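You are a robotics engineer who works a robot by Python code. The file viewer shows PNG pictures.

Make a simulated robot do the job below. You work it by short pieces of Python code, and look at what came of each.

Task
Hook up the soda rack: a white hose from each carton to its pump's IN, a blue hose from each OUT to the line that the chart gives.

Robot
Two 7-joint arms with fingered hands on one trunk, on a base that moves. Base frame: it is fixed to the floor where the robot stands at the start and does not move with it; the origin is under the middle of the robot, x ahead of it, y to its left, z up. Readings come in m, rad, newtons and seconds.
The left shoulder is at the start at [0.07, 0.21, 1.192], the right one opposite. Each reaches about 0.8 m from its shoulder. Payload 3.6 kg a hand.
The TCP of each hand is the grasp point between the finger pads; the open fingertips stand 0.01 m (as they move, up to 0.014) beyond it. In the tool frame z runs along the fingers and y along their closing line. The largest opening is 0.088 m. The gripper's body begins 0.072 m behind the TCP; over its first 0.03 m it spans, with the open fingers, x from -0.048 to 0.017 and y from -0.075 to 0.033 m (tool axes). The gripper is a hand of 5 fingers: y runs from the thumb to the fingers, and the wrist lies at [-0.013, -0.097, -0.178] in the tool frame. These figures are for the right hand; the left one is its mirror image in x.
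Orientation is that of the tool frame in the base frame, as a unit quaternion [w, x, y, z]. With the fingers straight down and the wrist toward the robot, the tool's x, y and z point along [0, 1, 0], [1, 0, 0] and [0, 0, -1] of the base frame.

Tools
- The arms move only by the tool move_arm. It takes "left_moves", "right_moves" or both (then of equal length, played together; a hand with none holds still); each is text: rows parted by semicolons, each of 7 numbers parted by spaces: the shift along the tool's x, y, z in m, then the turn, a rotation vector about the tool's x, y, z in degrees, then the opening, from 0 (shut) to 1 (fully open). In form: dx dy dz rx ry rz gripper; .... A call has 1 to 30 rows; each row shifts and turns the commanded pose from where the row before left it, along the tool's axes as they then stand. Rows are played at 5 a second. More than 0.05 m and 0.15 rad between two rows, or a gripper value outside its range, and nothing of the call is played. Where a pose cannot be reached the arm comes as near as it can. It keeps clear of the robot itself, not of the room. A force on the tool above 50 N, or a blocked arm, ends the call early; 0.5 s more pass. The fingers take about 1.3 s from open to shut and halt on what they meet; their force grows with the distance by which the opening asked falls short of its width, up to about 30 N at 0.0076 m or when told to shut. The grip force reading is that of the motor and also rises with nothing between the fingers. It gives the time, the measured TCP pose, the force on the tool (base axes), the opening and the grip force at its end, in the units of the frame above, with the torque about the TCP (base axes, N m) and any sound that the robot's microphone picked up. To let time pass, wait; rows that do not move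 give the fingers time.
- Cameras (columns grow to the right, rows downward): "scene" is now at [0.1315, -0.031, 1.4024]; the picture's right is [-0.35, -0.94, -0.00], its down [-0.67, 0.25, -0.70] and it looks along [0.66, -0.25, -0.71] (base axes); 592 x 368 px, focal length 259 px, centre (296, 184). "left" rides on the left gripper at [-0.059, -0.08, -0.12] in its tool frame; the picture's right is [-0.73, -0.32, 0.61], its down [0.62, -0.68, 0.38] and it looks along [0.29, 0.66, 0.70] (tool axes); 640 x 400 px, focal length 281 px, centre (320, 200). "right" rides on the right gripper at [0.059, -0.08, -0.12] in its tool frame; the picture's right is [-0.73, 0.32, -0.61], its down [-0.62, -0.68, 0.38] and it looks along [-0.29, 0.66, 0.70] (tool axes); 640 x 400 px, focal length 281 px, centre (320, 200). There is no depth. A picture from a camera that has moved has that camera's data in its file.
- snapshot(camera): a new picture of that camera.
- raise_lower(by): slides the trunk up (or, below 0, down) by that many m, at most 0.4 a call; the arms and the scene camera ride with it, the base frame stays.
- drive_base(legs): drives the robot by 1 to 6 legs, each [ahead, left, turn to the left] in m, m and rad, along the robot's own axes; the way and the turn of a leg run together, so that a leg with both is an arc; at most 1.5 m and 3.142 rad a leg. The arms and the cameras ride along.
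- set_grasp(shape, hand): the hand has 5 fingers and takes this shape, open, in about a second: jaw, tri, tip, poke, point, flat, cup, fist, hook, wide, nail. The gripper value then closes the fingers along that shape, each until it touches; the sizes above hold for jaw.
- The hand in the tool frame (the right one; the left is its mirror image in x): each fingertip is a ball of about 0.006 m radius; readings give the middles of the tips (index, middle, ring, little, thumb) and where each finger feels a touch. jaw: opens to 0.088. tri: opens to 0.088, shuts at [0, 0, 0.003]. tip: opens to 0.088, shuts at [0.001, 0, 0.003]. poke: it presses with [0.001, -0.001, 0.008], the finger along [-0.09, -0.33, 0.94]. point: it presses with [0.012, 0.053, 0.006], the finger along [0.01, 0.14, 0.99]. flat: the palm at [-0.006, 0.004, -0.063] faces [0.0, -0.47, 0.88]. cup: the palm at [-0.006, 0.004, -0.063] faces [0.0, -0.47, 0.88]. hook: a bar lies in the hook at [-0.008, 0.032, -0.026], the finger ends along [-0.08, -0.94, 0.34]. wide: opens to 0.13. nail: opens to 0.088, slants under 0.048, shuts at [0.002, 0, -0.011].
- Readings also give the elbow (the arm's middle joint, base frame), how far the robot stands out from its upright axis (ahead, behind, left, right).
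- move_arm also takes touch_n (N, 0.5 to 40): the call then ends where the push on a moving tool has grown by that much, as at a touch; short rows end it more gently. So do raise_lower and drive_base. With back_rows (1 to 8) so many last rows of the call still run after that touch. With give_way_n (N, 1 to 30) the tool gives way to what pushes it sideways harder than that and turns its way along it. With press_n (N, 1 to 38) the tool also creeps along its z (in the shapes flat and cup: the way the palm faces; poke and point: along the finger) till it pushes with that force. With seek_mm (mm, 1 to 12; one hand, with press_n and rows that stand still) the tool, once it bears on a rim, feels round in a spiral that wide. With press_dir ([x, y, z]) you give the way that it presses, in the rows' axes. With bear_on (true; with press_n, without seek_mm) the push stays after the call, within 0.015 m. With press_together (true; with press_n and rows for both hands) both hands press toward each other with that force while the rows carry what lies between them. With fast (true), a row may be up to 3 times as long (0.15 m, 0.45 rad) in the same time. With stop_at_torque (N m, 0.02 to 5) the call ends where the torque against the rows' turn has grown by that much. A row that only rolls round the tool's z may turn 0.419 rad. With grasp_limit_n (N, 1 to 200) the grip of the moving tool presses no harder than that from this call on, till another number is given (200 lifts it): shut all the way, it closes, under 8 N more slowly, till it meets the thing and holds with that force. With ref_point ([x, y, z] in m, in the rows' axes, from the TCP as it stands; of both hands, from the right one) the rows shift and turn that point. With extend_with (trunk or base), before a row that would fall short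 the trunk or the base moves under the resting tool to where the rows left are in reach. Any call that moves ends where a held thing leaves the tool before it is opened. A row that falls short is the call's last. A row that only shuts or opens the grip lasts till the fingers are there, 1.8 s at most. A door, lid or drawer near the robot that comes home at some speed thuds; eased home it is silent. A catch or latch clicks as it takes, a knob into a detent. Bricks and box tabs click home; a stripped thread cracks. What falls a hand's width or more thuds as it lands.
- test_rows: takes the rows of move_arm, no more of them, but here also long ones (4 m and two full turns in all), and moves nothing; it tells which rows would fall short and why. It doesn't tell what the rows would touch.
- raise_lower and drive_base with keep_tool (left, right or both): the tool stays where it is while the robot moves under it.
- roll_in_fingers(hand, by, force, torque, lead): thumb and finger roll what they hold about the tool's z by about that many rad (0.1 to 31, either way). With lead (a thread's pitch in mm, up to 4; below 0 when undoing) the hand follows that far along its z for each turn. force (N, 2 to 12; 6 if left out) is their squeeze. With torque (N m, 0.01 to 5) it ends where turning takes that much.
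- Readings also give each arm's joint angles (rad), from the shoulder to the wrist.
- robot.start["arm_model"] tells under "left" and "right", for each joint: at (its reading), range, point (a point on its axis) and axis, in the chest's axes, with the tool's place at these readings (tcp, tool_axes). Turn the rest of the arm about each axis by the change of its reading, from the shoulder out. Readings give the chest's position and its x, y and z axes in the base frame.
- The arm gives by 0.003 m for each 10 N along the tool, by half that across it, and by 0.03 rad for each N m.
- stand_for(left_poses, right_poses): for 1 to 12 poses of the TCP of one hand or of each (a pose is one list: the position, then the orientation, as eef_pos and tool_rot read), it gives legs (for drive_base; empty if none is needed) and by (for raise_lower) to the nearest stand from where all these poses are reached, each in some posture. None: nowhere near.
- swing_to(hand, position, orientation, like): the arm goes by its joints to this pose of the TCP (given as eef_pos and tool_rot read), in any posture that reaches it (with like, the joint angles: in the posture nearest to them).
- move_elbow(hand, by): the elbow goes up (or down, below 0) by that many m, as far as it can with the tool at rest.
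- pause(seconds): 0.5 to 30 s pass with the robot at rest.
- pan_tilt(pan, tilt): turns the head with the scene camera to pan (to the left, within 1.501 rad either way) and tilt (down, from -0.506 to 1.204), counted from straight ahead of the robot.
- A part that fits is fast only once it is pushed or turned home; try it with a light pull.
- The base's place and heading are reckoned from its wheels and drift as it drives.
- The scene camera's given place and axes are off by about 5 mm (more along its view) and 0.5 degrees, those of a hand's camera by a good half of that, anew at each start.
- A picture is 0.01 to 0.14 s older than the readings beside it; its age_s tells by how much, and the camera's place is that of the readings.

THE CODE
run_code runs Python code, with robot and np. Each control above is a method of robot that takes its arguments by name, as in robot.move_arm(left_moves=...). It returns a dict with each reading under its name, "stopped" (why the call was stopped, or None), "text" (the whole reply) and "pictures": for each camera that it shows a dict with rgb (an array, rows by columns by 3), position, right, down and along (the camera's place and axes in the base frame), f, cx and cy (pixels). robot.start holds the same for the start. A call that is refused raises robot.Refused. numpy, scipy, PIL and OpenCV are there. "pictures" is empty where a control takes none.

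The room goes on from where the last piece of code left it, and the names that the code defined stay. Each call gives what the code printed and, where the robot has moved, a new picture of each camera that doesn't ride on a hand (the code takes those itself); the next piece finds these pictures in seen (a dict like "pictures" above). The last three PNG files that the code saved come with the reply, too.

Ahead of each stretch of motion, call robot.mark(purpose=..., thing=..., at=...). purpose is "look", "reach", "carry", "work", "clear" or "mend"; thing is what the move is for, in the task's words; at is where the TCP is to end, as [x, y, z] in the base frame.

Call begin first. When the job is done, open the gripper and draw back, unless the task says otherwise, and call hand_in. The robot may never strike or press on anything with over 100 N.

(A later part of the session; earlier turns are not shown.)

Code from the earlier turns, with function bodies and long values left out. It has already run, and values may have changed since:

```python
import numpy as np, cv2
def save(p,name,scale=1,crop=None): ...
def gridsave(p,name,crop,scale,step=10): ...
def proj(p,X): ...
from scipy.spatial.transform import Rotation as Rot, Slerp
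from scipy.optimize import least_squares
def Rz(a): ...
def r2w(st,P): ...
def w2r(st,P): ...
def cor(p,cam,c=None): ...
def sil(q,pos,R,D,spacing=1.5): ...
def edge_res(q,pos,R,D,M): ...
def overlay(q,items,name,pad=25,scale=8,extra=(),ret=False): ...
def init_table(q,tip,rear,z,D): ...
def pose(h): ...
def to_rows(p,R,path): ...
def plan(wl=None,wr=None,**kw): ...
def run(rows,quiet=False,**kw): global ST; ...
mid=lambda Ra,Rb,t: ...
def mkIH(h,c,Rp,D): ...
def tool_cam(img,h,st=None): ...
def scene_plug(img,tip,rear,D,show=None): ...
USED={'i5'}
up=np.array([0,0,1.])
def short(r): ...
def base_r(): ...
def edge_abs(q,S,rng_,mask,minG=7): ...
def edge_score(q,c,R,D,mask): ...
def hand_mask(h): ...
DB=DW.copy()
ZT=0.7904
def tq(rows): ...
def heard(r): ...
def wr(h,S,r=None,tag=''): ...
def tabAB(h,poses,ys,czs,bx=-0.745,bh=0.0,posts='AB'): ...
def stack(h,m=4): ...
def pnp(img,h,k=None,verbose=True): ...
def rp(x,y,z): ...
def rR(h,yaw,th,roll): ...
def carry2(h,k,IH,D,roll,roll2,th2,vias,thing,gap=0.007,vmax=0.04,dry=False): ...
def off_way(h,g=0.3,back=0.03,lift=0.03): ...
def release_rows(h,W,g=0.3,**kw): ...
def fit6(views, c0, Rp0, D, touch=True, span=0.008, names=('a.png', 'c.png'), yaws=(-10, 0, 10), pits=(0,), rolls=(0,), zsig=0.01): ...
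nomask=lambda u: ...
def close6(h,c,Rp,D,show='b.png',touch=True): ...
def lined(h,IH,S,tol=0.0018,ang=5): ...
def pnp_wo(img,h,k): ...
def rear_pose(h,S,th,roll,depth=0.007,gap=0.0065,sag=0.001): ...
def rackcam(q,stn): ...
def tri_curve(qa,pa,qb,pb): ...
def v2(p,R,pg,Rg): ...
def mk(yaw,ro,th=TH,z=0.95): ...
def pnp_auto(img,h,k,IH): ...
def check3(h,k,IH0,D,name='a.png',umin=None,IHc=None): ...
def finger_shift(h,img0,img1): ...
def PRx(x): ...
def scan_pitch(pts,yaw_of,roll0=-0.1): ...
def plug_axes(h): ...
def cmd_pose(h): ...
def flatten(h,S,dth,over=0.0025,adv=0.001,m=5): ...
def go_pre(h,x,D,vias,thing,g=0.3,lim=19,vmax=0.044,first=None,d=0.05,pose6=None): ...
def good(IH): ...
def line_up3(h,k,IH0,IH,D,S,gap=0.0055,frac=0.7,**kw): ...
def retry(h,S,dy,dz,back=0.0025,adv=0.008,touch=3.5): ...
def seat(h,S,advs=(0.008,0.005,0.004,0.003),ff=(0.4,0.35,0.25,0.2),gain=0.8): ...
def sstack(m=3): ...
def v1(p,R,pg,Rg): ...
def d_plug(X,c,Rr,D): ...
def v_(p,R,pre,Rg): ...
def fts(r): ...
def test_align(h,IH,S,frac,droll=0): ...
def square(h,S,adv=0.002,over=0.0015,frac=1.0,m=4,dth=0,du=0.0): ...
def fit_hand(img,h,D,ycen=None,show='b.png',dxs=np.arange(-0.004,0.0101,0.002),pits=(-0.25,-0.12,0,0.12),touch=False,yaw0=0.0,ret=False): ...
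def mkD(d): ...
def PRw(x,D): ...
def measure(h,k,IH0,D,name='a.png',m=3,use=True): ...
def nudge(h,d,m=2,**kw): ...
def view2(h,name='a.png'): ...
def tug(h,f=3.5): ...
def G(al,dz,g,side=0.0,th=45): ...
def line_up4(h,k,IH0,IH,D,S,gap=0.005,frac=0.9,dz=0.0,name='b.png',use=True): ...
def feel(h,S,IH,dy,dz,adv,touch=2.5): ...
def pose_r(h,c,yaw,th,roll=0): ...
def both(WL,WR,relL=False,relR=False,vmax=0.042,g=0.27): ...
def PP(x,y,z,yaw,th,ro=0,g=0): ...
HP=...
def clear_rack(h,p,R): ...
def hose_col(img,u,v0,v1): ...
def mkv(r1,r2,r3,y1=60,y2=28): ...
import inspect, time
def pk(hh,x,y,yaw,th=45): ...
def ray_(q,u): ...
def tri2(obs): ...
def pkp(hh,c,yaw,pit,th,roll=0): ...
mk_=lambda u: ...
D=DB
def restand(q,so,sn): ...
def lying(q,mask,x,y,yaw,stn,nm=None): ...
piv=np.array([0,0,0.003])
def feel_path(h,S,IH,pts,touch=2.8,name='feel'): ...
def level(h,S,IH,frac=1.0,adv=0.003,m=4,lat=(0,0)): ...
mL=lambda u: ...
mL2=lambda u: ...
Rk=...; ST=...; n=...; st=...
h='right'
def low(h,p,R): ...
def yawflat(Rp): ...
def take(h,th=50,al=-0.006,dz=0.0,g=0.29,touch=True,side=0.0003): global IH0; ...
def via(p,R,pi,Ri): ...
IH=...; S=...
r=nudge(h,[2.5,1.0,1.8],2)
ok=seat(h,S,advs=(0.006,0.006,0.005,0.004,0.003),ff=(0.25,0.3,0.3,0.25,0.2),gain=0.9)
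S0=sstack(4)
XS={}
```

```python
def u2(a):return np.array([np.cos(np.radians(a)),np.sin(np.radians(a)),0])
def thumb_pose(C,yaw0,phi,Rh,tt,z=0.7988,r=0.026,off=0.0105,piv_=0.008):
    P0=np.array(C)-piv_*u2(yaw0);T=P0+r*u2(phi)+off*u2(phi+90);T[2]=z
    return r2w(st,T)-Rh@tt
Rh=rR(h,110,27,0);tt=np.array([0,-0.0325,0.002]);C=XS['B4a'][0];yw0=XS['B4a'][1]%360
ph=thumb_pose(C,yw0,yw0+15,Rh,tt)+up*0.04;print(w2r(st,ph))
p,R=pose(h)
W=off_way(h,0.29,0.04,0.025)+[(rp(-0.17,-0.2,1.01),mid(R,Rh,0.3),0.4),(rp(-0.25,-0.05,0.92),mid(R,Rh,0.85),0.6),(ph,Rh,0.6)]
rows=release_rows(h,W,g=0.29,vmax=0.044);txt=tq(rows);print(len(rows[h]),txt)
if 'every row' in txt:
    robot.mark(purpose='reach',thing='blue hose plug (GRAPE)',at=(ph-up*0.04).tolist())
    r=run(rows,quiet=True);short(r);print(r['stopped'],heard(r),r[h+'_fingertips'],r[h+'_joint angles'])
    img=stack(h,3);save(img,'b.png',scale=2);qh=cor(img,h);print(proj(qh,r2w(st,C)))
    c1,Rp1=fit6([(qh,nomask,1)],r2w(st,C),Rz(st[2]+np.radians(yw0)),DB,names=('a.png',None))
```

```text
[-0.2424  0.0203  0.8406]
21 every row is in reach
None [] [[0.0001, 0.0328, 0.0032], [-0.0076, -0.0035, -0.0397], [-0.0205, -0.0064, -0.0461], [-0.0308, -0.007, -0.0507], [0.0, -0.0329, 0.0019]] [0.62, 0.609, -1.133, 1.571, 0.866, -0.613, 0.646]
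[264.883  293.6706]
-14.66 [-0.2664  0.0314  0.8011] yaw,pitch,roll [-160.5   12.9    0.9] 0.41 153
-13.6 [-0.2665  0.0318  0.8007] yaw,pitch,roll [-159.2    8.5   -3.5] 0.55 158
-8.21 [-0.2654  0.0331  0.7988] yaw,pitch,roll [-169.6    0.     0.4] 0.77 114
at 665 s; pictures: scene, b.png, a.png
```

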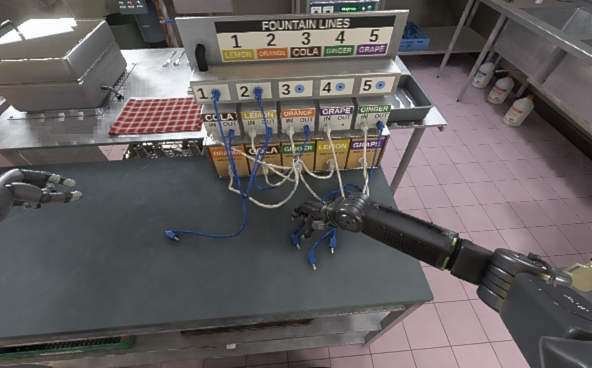

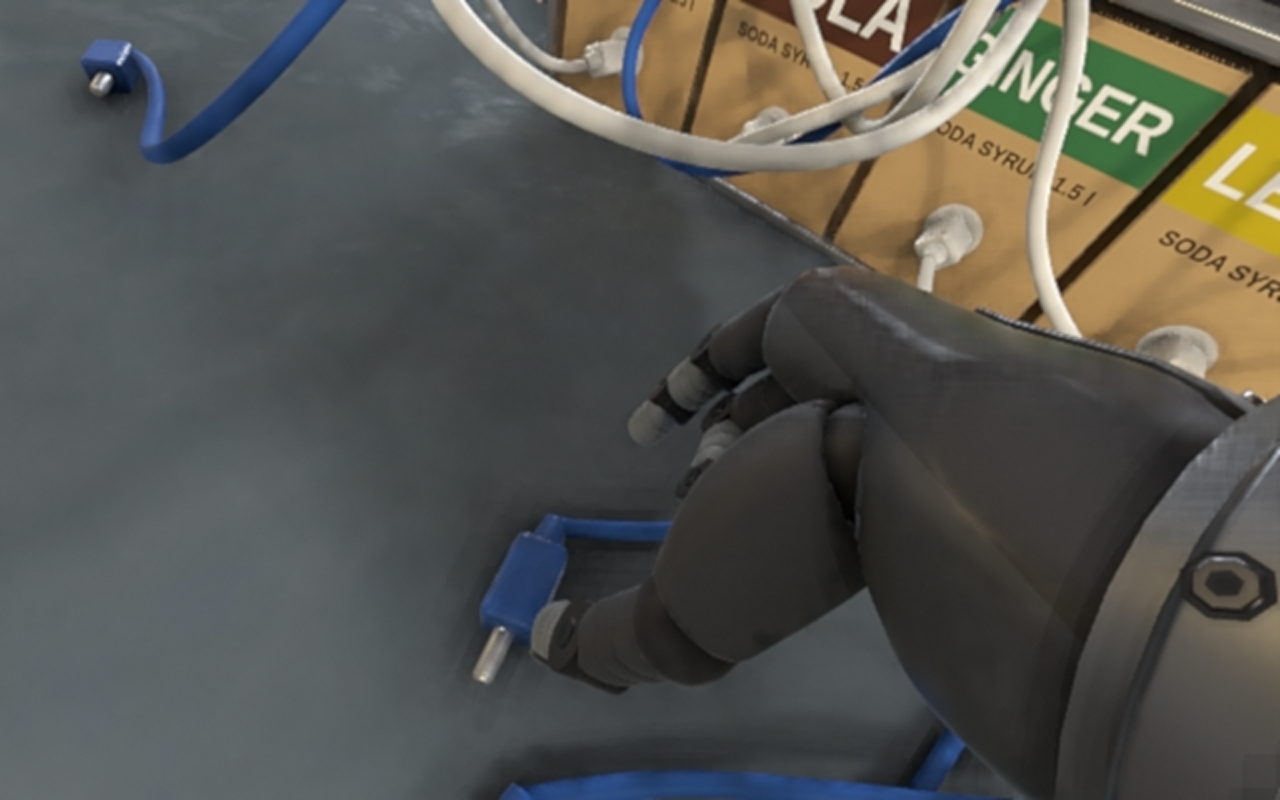

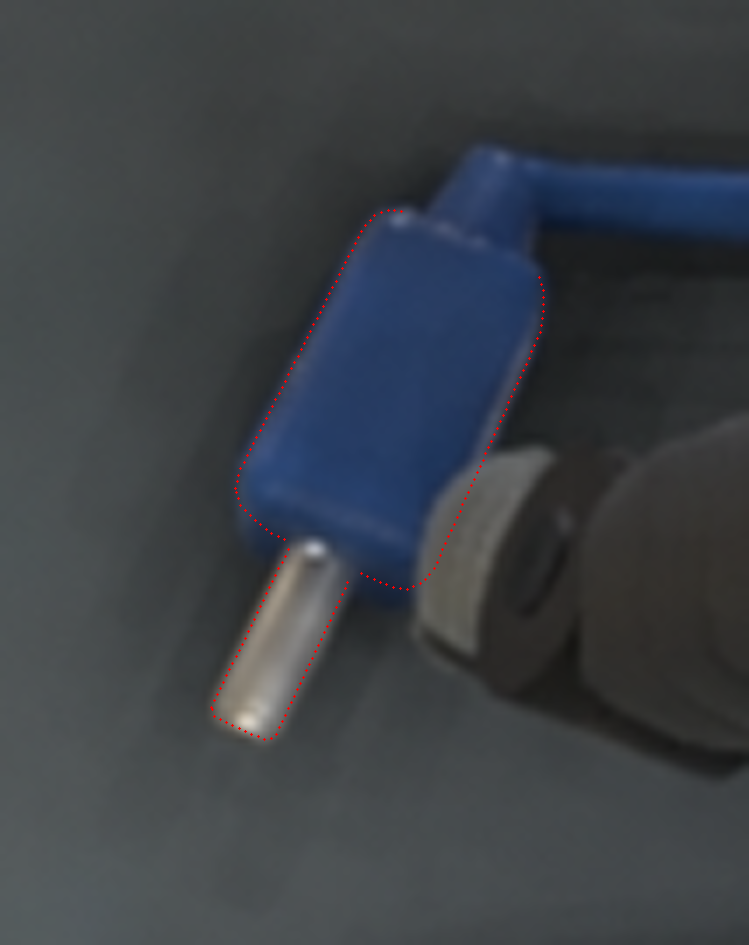

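```python
C=np.array([-0.2657,0.0315,0.799]);tt=np.array(ST[h+'_fingertips'][4]);p,R=pose(h)
T=lambda phi,dz=0,**kw:(thumb_pose(C,yw0,phi,Rh,tt,z=0.7995,**kw)+up*dz,Rh,0.6)
path=[T(yw0+15,0.025),T(yw0+15,0.01),T(yw0+14,0.002),T(yw0+12,0)]+[T(ph_) for ph_ in np.linspace(yw0,108,9)]
rows={h:to_rows(p,R,path)};print(tq(rows))
robot.mark(purpose='work',thing='blue hose plug (GRAPE): swing it round on the table',at=path[-1][0].tolist())
r=run(rows,quiet=True);short(r);print(r['stopped'],r[h+'_contact_force'],r.get(h+'_touch'))
img=stack(h,3);save(img,'b.png',scale=2);qh=cor(img,h)
c0=r2w(st,C-0.008*u2(yw0)+0.008*u2(110));c0[2]=0.7987;overlay(qh,[(c0,Rz(st[2]+np.radians(110)),DB)],'a.png',40,7)
```

```text
every row is in reach
None [-0.9, 0.3, 0.0] None
at 668 s; pictures: scene, b.png, a.png
```

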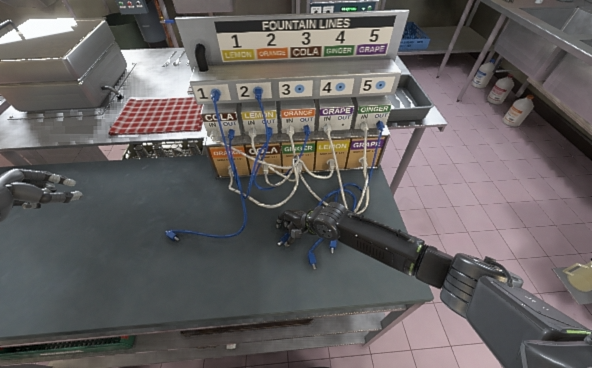

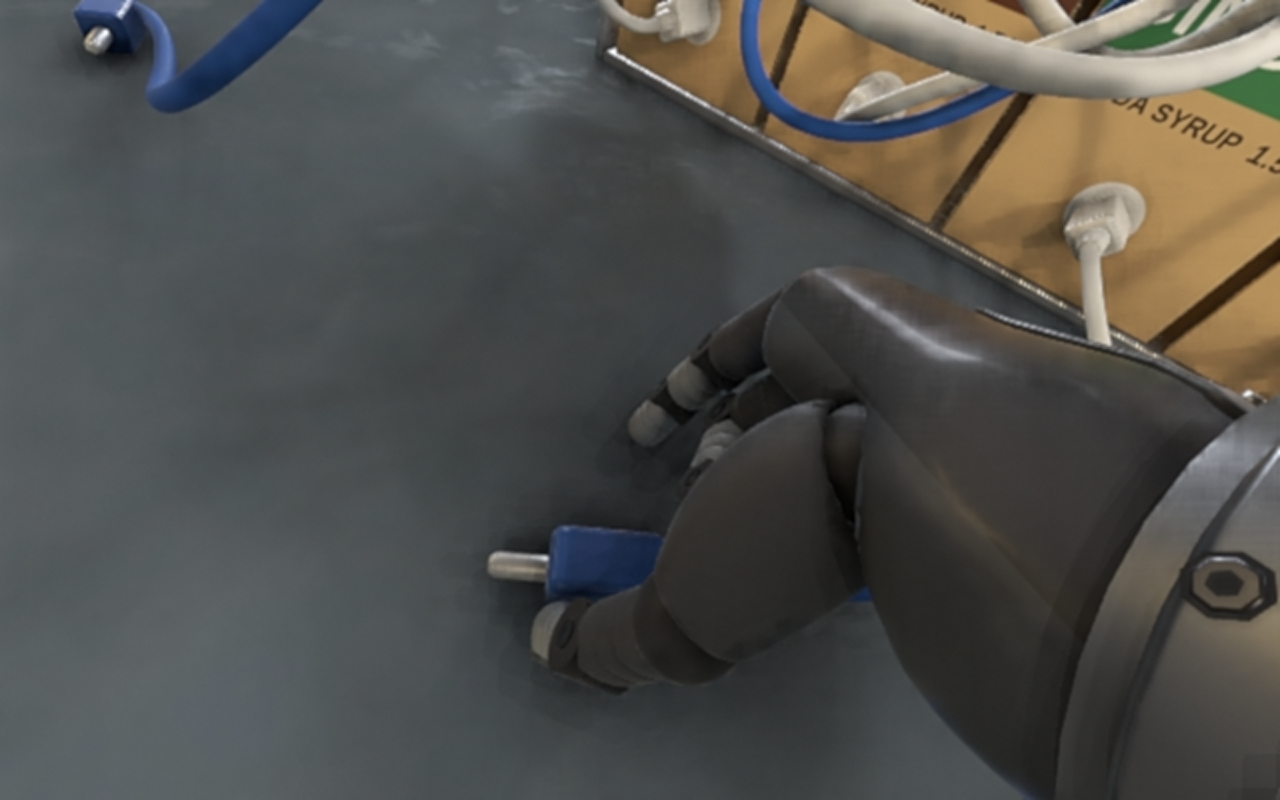

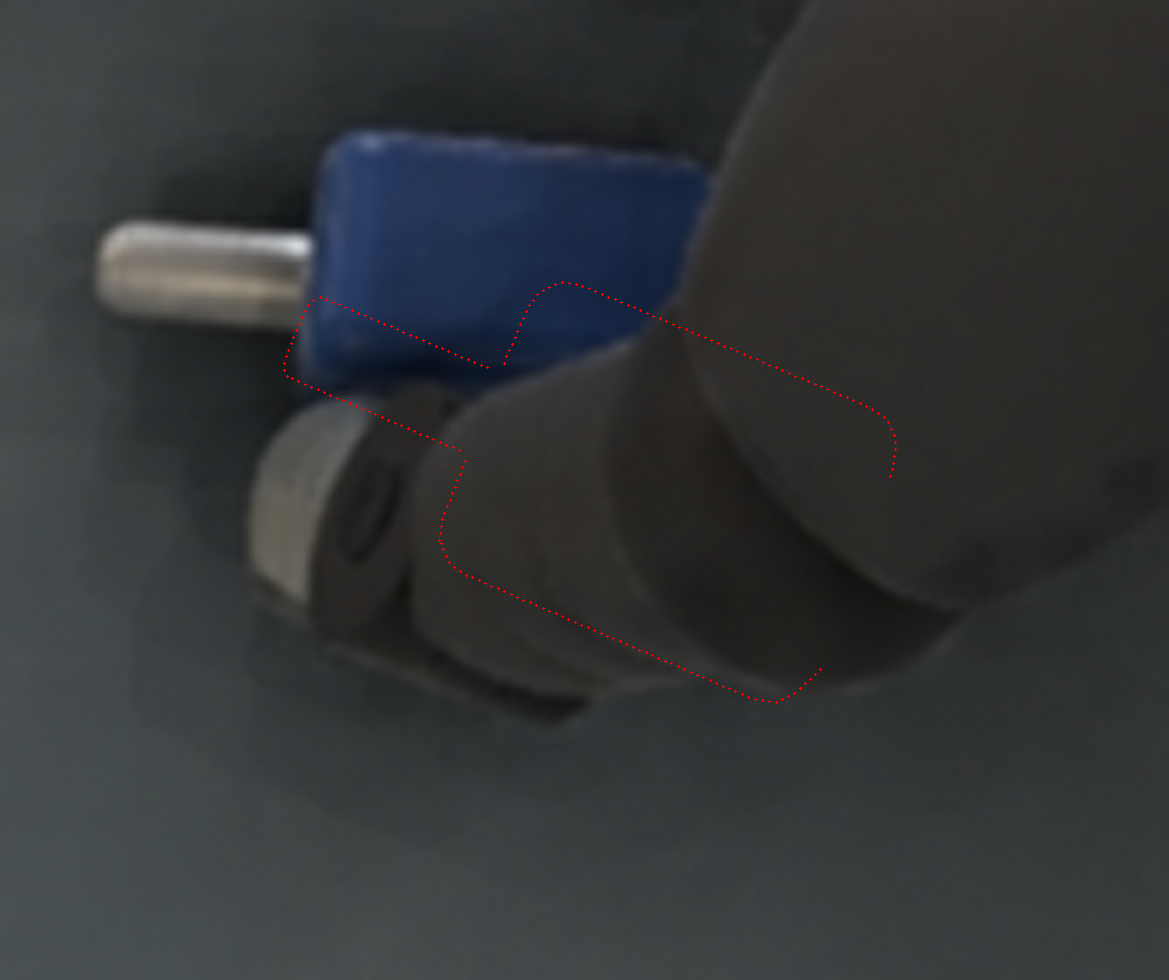

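```python
x0=init_table(qh,(244.5,282.5),(331,287),ZT+0.008,DB);print(x0)
mq=lambda u:(u[1]>296 and u[0]>268) or u[0]>326 or (u[1]>287 and u[0]>310)
c1,Rp1=fit6([(qh,mq,1)],np.array([x0[0],x0[1],0.7987]),Rz(x0[2]),DB,names=('a.png',None),yaws=(-6,0,6),span=0.0064)
Rf=yawflat(Rp1);c1[2]=0.799
for th_ in (44,47,50):
    g_=G(-0.006,0,0.29,0,th_);tabAB('right',[(w2r(st,g_[0]),Rk.T@g_[1])],[base_r()[1]],[1.27],bx=base_r()[0],posts='A');print(tq(plan(wr=[g_],vmax=0.016)))
```

```text
[ 0.6495 -0.3924  2.1125]
-17.12 [-0.259   0.0589  0.7999] yaw,pitch,roll [130.6  -2.1   7.7] 0.3 135
-17.12 [-0.259   0.059   0.7999] yaw,pitch,roll [130.6  -2.1   7.3] 0.31 136
-17.11 [-0.259   0.0589  0.7999] yaw,pitch,roll [130.6  -2.    7.7] 0.31 135
A cz 1.27  0.06:  50
every row is in reach
A cz 1.27  0.06:  44
every row is in reach
A cz 1.27  0.06:  . 
every row is in reach
at 668 s; pictures: scene, a.png
```

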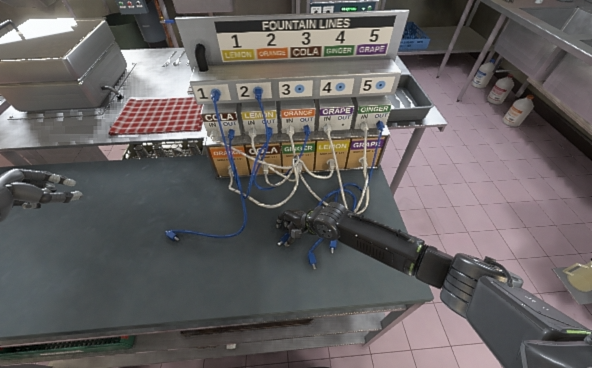

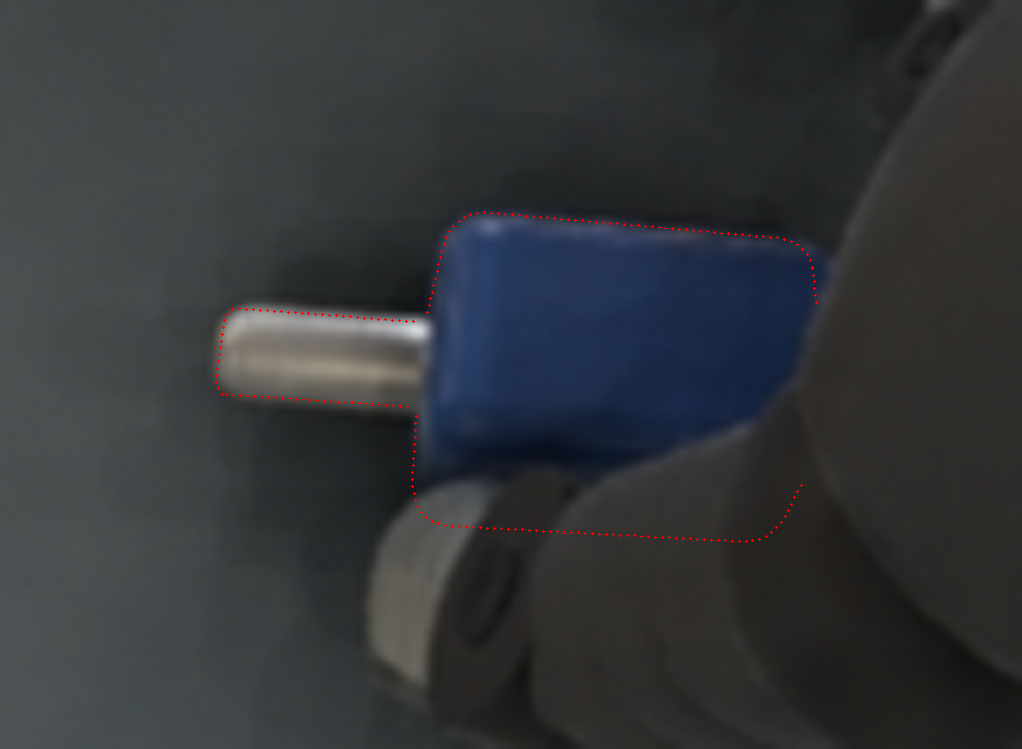

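```python
c1[:2]=(c1+Rk@[0.0003,0.0,0])[:2]
g_=G(-0.006,0.0003,0.3,0.0003,46);p,R=pose(h);m=6;path=[]
robot.mark(purpose='reach',thing='blue hose plug (GRAPE)',at=g_[0].tolist())
th0=p+R@tt;tt1=np.array([0,-0.0195,0.002]);th1=g_[0]+g_[1]@tt1
for i in range(m):
    t=(i+1)/m;Rt=mid(R,g_[1],t);tl=min(1,t*2);d=th1-th0;dl=Rf[:,1]*(d@Rf[:,1])
    path.append((th0+dl*tl+(d-dl)*t-Rt@(tt+(tt1-tt)*t)+up*0.002*np.sin(np.pi*t),Rt,0.6+(0.3-0.6)*t))
r=run({h:to_rows(p,R,path)},quiet=True);short(r);print((Rf.T@(pose(h)[0]-g_[0])*1e3).round(1),r[h+'_contact_force'],r.get(h+'_touch'),r[h+'_joint angles'])
img=stack(h,3);qh=cor(img,h)
mq=lambda u:(u[1]>266 and u[0]>272) or u[0]>326 or (u[0]>300 and u[1]<238)
c2,Rp2=fit6([(qh,mq,1)],c1,Rf,DB,names=('a.png',None),yaws=(-6,0,6),span=0.0048)
p,R=pose(h);print('pinch in plug frame',(yawflat(Rp2).T@(p+R@piv-c2)*1e3).round(1))
```

```text
[-0.1  0.1 -1.6] [-0.5, 0.6, 0.0] [None, None, None, None, [-0.0037, -0.0225, 0.0101]] [0.67, 0.298, -1.012, 0.852, 1.913, -0.892, -0.593]
-14.41 [-0.2562  0.0589  0.7999] yaw,pitch,roll [129.2  -3.4   4.4] 0.21 81
-14.36 [-0.2562  0.0588  0.8   ] yaw,pitch,roll [129.1  -3.2   6.1] 0.21 83
-14.36 [-0.2562  0.0588  0.8   ] yaw,pitch,roll [129.1  -3.2   6.1] 0.21 82
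pinch in plug frame [-4.6  1.5 -1.8]
at 669 s; pictures: scene, a.png
```

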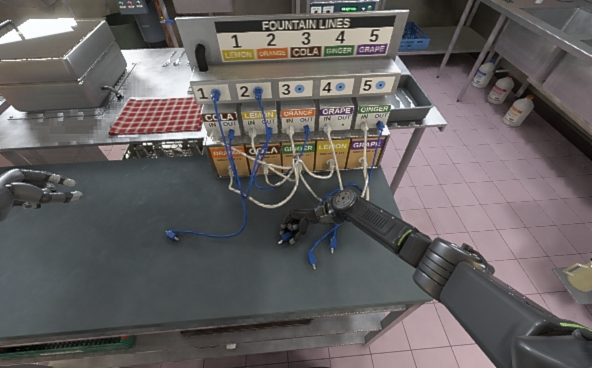

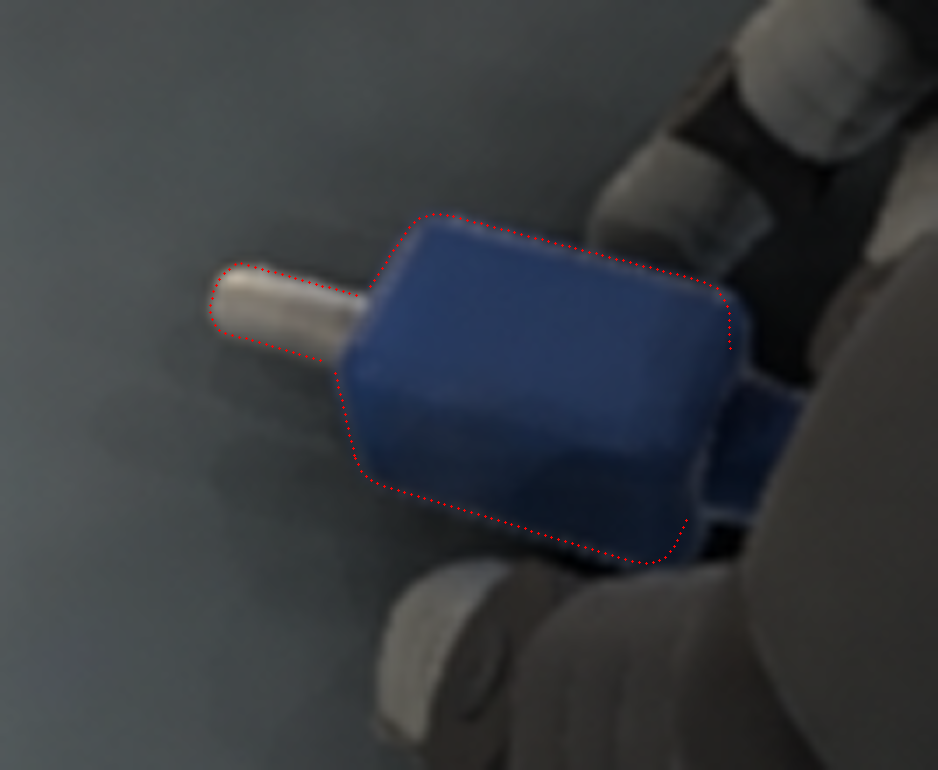

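```python
p,R=pose(h);Rf=yawflat(Rp2);t_=p+Rf@[-0.0012,-0.001,0.0017]
r=run({h:to_rows(p,R,[(t_,R,0.3),(t_,R,0.27)])},quiet=True);print((Rf.T@(pose(h)[0]-t_)*1e3).round(1),r.get(h+'_touch'))
r=run({h:['0 0 0 0 0 0 0']},quiet=True);short(r);print(fts(r))
IH0=fit_hand(stack(h,2),h,DB,touch=True,pits=(-0.1,0.02,0.12),dxs=np.arange(-0.002,0.0061,0.002))
```

```text
[-0.3  0.4 -1.7] [None, None, None, None, [-0.005, -0.0201, 0.0105]]
('w 0.0046 gf 8.5 d 24.9', [[0.0018, 0.0113, 0.0036], [-0.0002, -0.0135, 0.003]], [[0.0006, 0.0082, 0.0038], [-0.0005, -0.0096, 0.0038]], [0.5, 0.3, 1.7])
-14.37 [1.6 0.1 0.8] [0.4 0.3 2. ] 0.24 92 low 0.7
-14.37 [1.6 0.1 0.8] [0.4 0.3 2. ] 0.24 92 low 0.7
-14.37 [1.6 0.1 0.8] [0.4 0.3 2. ] 0.24 92 low 0.7
-13.65 [1.  0.1 1. ] [-0.5 -1.2  3.5] 0.42 96 low 0.7
pinch in plug frame [-4.8  0.  -1.4]
at 672 s; pictures: scene, b.png
```

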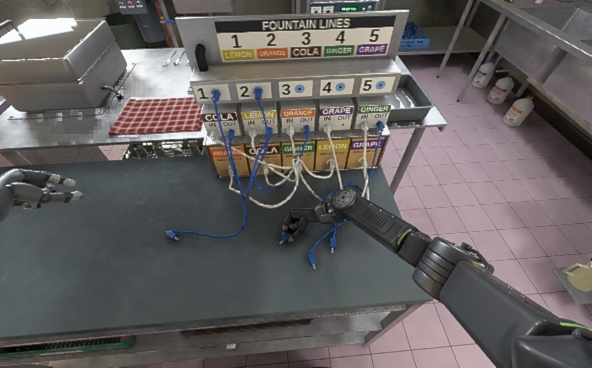

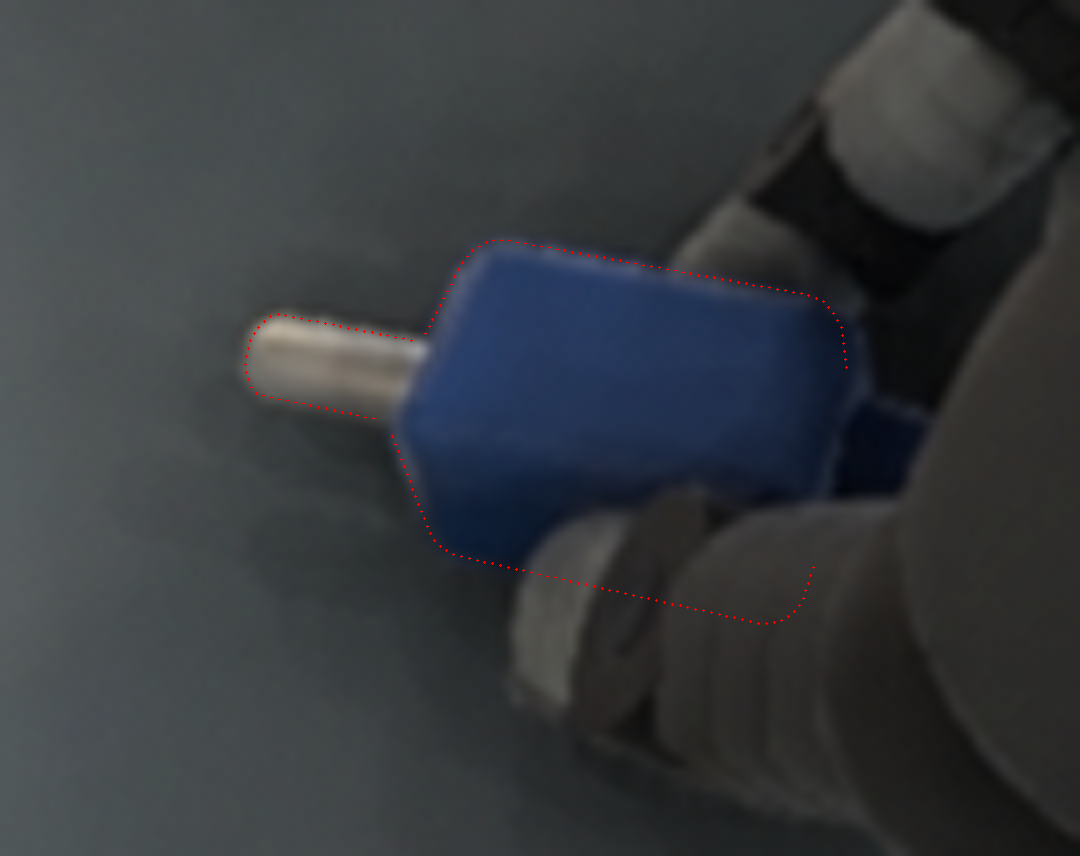

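```python
robot.mark(purpose='mend',thing='blue hose plug (GRAPE): weak grip',at=pose(h)[0].tolist())
p,R=pose(h);t_=p+Rf@[-0.0015,0.0008,0.003]
r=run({h:to_rows(p,R,[(p,R,0.27)])},quiet=True)
p,R=pose(h);r=run({h:to_rows(p,R,[(t_+up*0.001,R,0.27),(t_,R,0.27)])},quiet=True);print((Rf.T@(pose(h)[0]-t_)*1e3).round(1),r.get(h+'_touch'),'pinch height',round(((pose(h)[0]+pose(h)[1]@piv)[2]-ZT)*1e3,1))
if not r.get(h+'_touch'):
    r=run({h:['0 0 0 0 0 0 0']},quiet=True,grasp_limit_n=19);short(r);print(fts(r))
    IH0=fit_hand(stack(h,2),h,DB,touch=True,pits=(-0.1,0.02,0.12),dxs=np.arange(-0.002,0.0061,0.002))
```

```text
[ 0.5 -0.2 -0.1] None pinch height 10.6
('w 0.0104 gf 19.3 d 23.1', [[0.0017, 0.0098, 0.0034], [0.0002, -0.0132, 0.0025]], [[0.0008, 0.0076, 0.0032], [0.0002, -0.0094, 0.0023]], [0.2, -0.5, -0.2])
-13.7 [ 4. -0. -2.] [-0.2  3.5  0.1] 0.22 95 low 0.5
-13.69 [ 4. -0. -2.] [-0.2  3.5  0.1] 0.23 95 low 0.5
-13.69 [ 4. -0. -2.] [-0.2  3.5  0.1] 0.23 95 low 0.5
-13.68 [ 3.9  0.  -1.9] [-0.1  3.4  0.2] 0.25 96 low 0.6
pinch in plug frame [-7.3  0.   0.9]
at 675 s; pictures: scene, b.png
```

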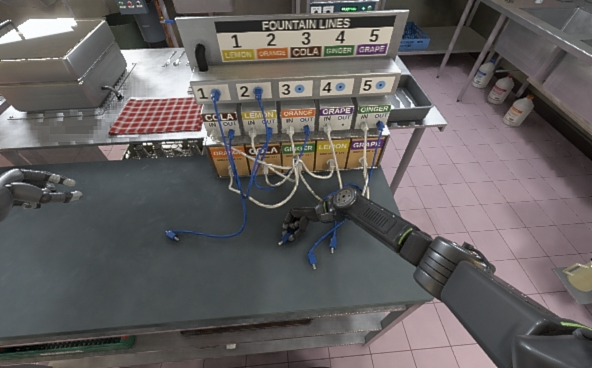

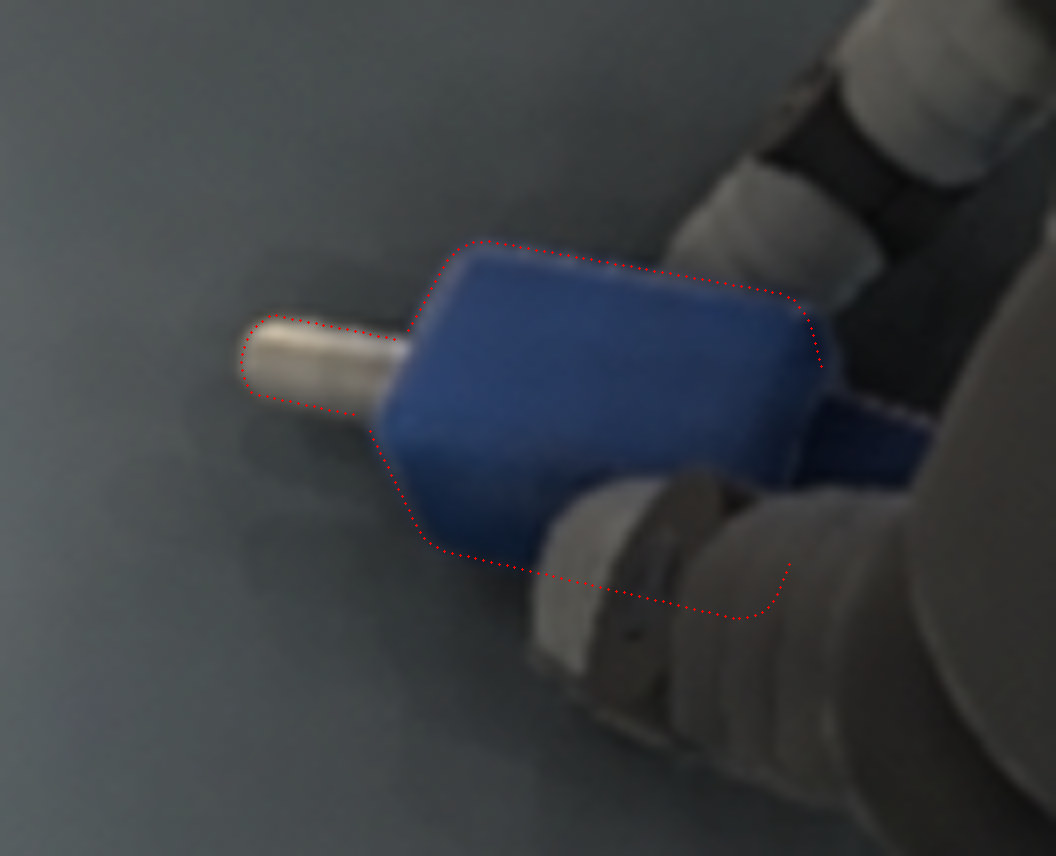

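```python
k='o4'
def via(p,R,pi,Ri):
    return [(p+Rk@[-0.004,-0.008,0.035],R,0),PP(-0.26,-0.03,0.9,85,47,6),PP(-0.19,-0.115,0.975,32,48,18),(pi-n*0.05+up*0.006,Ri,0)]
r=carry2(h,k,IH0,DB,27,27,50,[via],'blue hose plug (GRAPE) to OUT',gap=0.008,vmax=0.04)
if r is not None:
    S,IH,img=measure(h,k,IH0,D,m=1);save(img,'b.png',scale=2)
```

```text
23 rows 23 +5: every row is in reach
carried None F [0.5, 0.3, 0.1] w 0.0091 gf 18.6 q [0.946, 0.394, -0.92, 1.213, 0.265, -1.307, 2.681] [[0.0001, 0.0112, 0.0035], [0.0013, -0.0116, 0.0018]] []
pnp {'o4': [0.0, 0.0]} shift [ 0.2 -0.8  0.2] along ray 0.0 +- 2.0
thumb [-0.5  0. ] 0.87 index [-0.7 -0.3] 0.91 -> yaw -0.4 | fit slip [-0.7  0.5 -0.5] roll,pitch,yaw [-2.2 -4.6  0.1] 133 0.57
tip rel [-7.6  3.7  3.6] axis off [-1.4  4.2] tilt 48.3
at 681 s; pictures: scene, a.png, b.png
```

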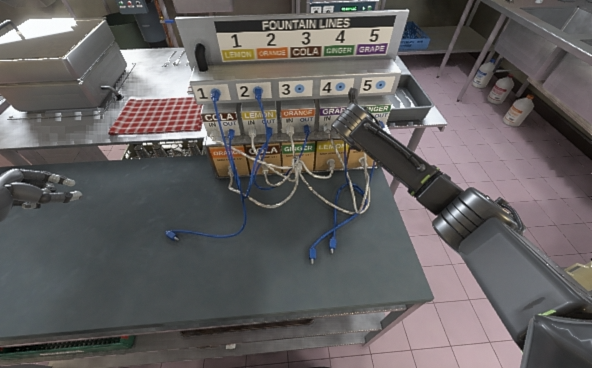

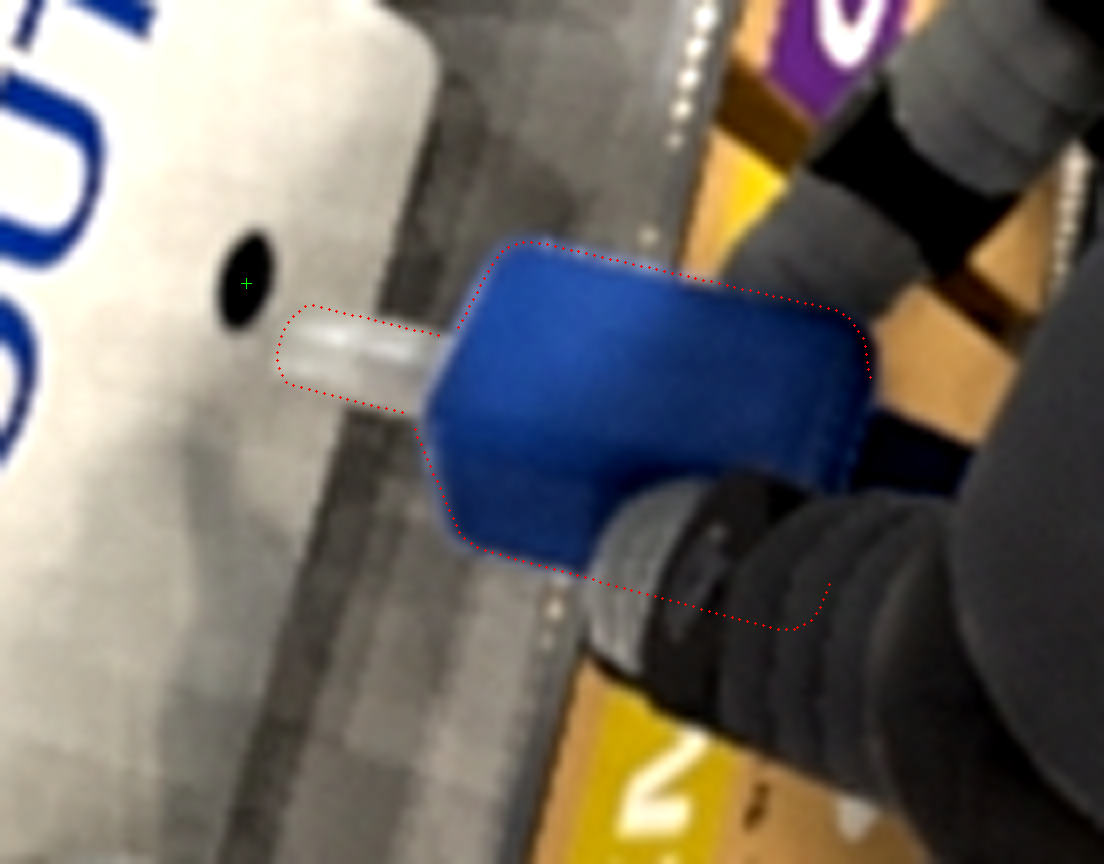

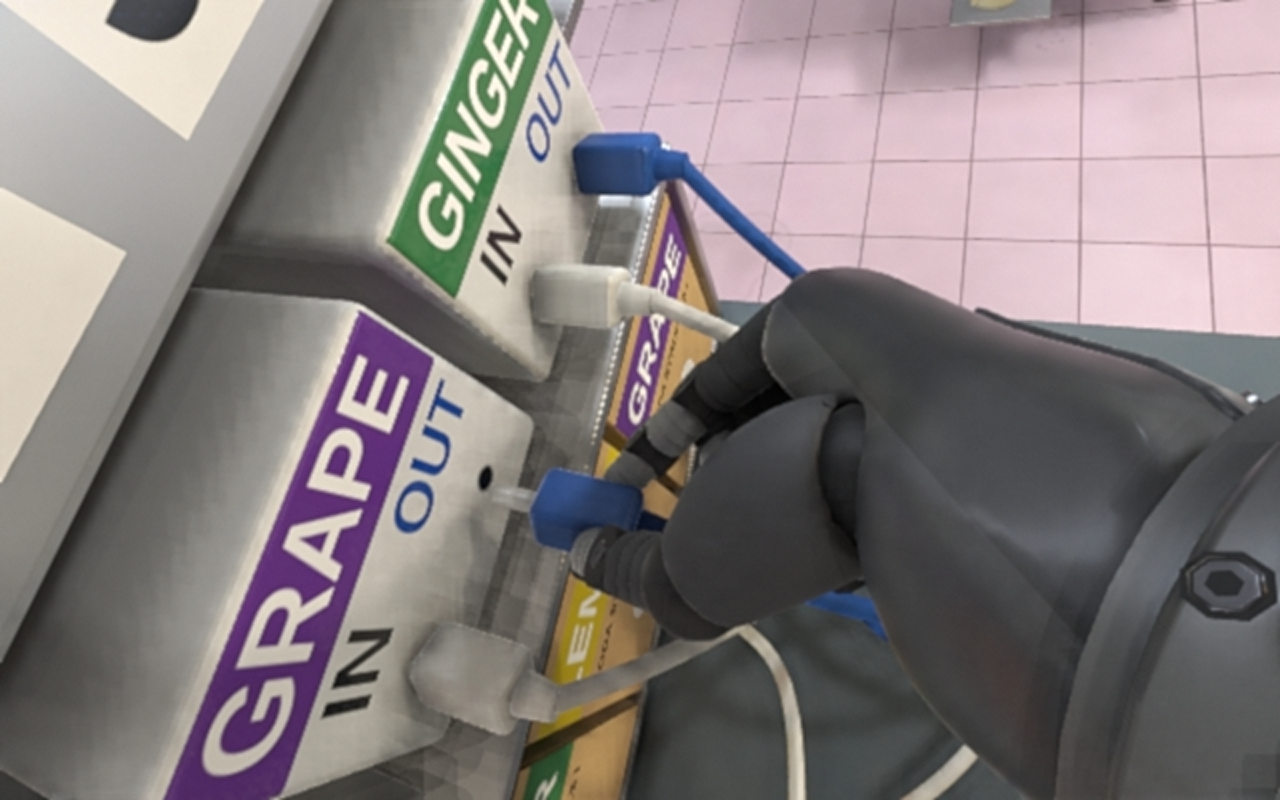

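```python
print(test_align(h,IH,S,0.5))
S,IH,img=line_up4(h,k,IH0,IH,D,S,gap=0.005,frac=0.5,dz=-0.0005)
```

```text
every row is in reach
pos err [-0.6 -1.4  0.7] ('w 0.0086 gf 18.9 d 23.6', [[0.001, 0.0095, 0.0027], [-0.0004, -0.014, 0.0036]], [[0.001, 0.007, 0.0029], [-0.001, -0.0096, 0.0031]], [0.5, 0.0, -0.1])
pnp {'o4': [0.0, -0.0]} shift [0.4 0.3 0.2] along ray 0.0 +- 2.0
thumb [-0.3 -1.1] 0.84 index [-0.4 -0.8] 0.89 -> yaw -0.2 | fit slip [ 0.   1.5 -0.4] roll,pitch,yaw [ -4.  -21.3  -1.7] 156 0.5
tip rel [-6.7 -4.8  9.5] axis off [-8.7 16.6] tilt 46.3
at 687 s; pictures: scene, b.png
```

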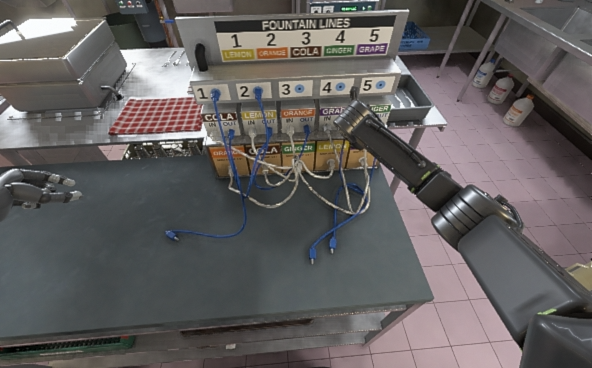

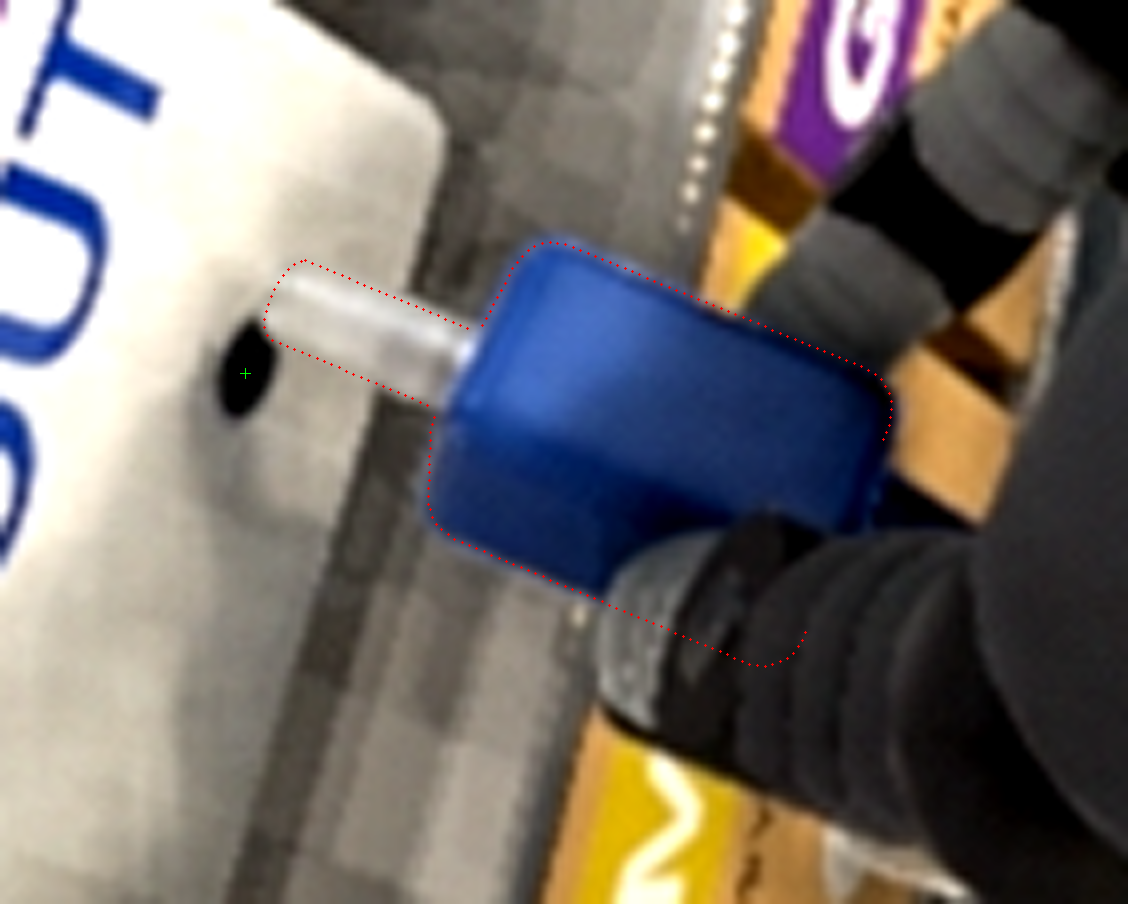

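```python
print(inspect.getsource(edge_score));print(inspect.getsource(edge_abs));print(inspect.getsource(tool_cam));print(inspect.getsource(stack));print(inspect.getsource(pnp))
def quickfit(img,h,IH,dps=np.arange(-18,7,3.0),its=3):
    q=tool_cam(img,h);mask=hand_mask(h);ft=np.array(ST[h+'_fingertips']);pc=(ft[0]+ft[4])/2;c0,R0=IH['c'],IH['R']
    def PR(x):
        Q=R0@Rot.from_rotvec(x[3:]).as_matrix()@R0.T;return pc+Q@(c0-pc)+R0@x[:3],Q@R0
    sc=[edge_score(q,*PR(np.r_[0,0,0,0,np.radians(d),0]),DB,mask) for d in dps];x=np.r_[0,0,0,0,np.radians(dps[int(np.argmax(sc))]),0]
    for it in range(its):
        M=edge_abs(q,sil(q,*PR(x),DB,1.5),3 if it<1 else 1.5,mask)
        f=lambda x:np.r_[edge_res(q,*PR(x),DB,M),x[:3]/[0.001,0.0006,0.0006],x[3]/0.03,x[5]/0.04]
        s=least_squares(f,x,loss='soft_l1',f_scale=0.5,x_scale=[1e-3]*3+[.03]*3,max_nfev=4);x=s.x
    I=mkIH(h,*PR(x),DB);I['d']=np.degrees(x[3:]);I['rms']=np.std(s.fun[:-5]);I['n']=len(M);return I
t0=time.time();I=quickfit(img,h,IH);print(time.time()-t0,I['d'].round(1),I['rms'],I['n'],(I['tip']-IH['tip'])*1e3)
Q=IH['R']@Rot.from_rotvec([0,np.radians(11),0]).as_matrix()@IH['R'].T;ft=np.array(ST[h+'_fingertips']);pc=(ft[0]+ft[4])/2
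I2=mkIH(h,pc+Q@(IH['c']-pc),Q@IH['R'],DB)
t0=time.time();I=quickfit(img,h,I2);print(time.time()-t0,I['d'].round(1),I['rms'],I['n'],(I['tip']-IH['tip'])*1e3)
t0=time.time();pnp(img,h,k);print(time.time()-t0)
print(np.degrees(IH['x'][3:]),[k_ for k_ in img if k_!='rgb'])
```

```text
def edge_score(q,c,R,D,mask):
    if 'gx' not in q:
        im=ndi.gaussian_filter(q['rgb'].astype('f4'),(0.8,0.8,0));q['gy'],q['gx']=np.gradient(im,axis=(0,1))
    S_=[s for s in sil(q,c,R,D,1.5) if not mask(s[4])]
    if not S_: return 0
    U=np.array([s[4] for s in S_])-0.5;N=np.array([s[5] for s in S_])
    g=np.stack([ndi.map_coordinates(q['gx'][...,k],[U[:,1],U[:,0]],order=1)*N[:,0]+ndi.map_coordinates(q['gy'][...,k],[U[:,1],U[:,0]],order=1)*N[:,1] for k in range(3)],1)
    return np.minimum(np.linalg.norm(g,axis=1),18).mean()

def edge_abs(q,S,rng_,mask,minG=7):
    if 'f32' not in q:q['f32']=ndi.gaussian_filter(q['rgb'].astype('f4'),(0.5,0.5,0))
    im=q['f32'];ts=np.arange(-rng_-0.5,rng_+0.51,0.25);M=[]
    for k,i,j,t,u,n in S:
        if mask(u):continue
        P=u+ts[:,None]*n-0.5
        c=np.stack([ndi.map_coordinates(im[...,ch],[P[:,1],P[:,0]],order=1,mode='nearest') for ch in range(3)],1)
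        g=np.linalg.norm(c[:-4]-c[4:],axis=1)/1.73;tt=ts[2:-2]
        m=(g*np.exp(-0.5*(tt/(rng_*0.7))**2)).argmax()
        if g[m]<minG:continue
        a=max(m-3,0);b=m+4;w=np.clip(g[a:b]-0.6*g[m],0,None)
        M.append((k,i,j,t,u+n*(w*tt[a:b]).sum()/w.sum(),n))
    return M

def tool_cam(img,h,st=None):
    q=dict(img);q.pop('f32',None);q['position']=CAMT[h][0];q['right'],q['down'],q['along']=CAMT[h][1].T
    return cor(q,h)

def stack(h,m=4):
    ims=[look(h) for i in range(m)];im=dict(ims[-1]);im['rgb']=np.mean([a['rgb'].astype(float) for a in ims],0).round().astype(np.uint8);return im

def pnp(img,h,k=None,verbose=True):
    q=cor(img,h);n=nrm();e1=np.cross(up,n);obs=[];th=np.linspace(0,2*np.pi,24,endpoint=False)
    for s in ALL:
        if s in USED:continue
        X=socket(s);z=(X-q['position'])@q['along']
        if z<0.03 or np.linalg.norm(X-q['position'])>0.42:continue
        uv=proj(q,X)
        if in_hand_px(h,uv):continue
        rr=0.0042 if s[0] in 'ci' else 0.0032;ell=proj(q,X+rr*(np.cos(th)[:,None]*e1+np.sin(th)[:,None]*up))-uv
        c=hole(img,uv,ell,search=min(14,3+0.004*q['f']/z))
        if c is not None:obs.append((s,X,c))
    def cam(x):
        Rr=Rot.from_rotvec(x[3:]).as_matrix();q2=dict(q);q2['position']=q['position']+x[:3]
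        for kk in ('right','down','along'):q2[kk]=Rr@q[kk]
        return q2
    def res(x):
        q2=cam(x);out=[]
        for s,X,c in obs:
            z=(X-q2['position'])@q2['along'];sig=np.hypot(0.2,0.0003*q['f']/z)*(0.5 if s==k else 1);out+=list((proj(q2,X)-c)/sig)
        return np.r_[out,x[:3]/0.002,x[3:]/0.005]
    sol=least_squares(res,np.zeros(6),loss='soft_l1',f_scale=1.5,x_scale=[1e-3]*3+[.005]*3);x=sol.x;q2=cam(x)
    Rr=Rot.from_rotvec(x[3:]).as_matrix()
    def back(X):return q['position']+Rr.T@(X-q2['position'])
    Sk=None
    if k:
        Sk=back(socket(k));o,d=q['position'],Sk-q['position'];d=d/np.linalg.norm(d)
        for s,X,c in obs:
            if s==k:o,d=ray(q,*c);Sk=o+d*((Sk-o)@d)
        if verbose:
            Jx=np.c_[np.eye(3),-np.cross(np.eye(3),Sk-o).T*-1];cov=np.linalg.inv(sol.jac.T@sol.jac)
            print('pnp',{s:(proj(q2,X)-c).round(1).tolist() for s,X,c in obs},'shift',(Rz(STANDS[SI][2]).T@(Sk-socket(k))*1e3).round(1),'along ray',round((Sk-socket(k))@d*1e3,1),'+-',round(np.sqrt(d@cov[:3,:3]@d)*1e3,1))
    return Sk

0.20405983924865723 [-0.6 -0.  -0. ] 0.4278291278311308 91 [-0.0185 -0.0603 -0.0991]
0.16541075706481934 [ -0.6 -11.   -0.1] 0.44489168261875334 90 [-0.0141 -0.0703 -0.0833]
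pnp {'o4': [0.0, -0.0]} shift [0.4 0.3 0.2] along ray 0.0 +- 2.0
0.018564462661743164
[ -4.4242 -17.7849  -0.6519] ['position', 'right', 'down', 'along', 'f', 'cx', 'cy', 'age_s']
at 687 s; pictures: none, as the robot has not moved
```

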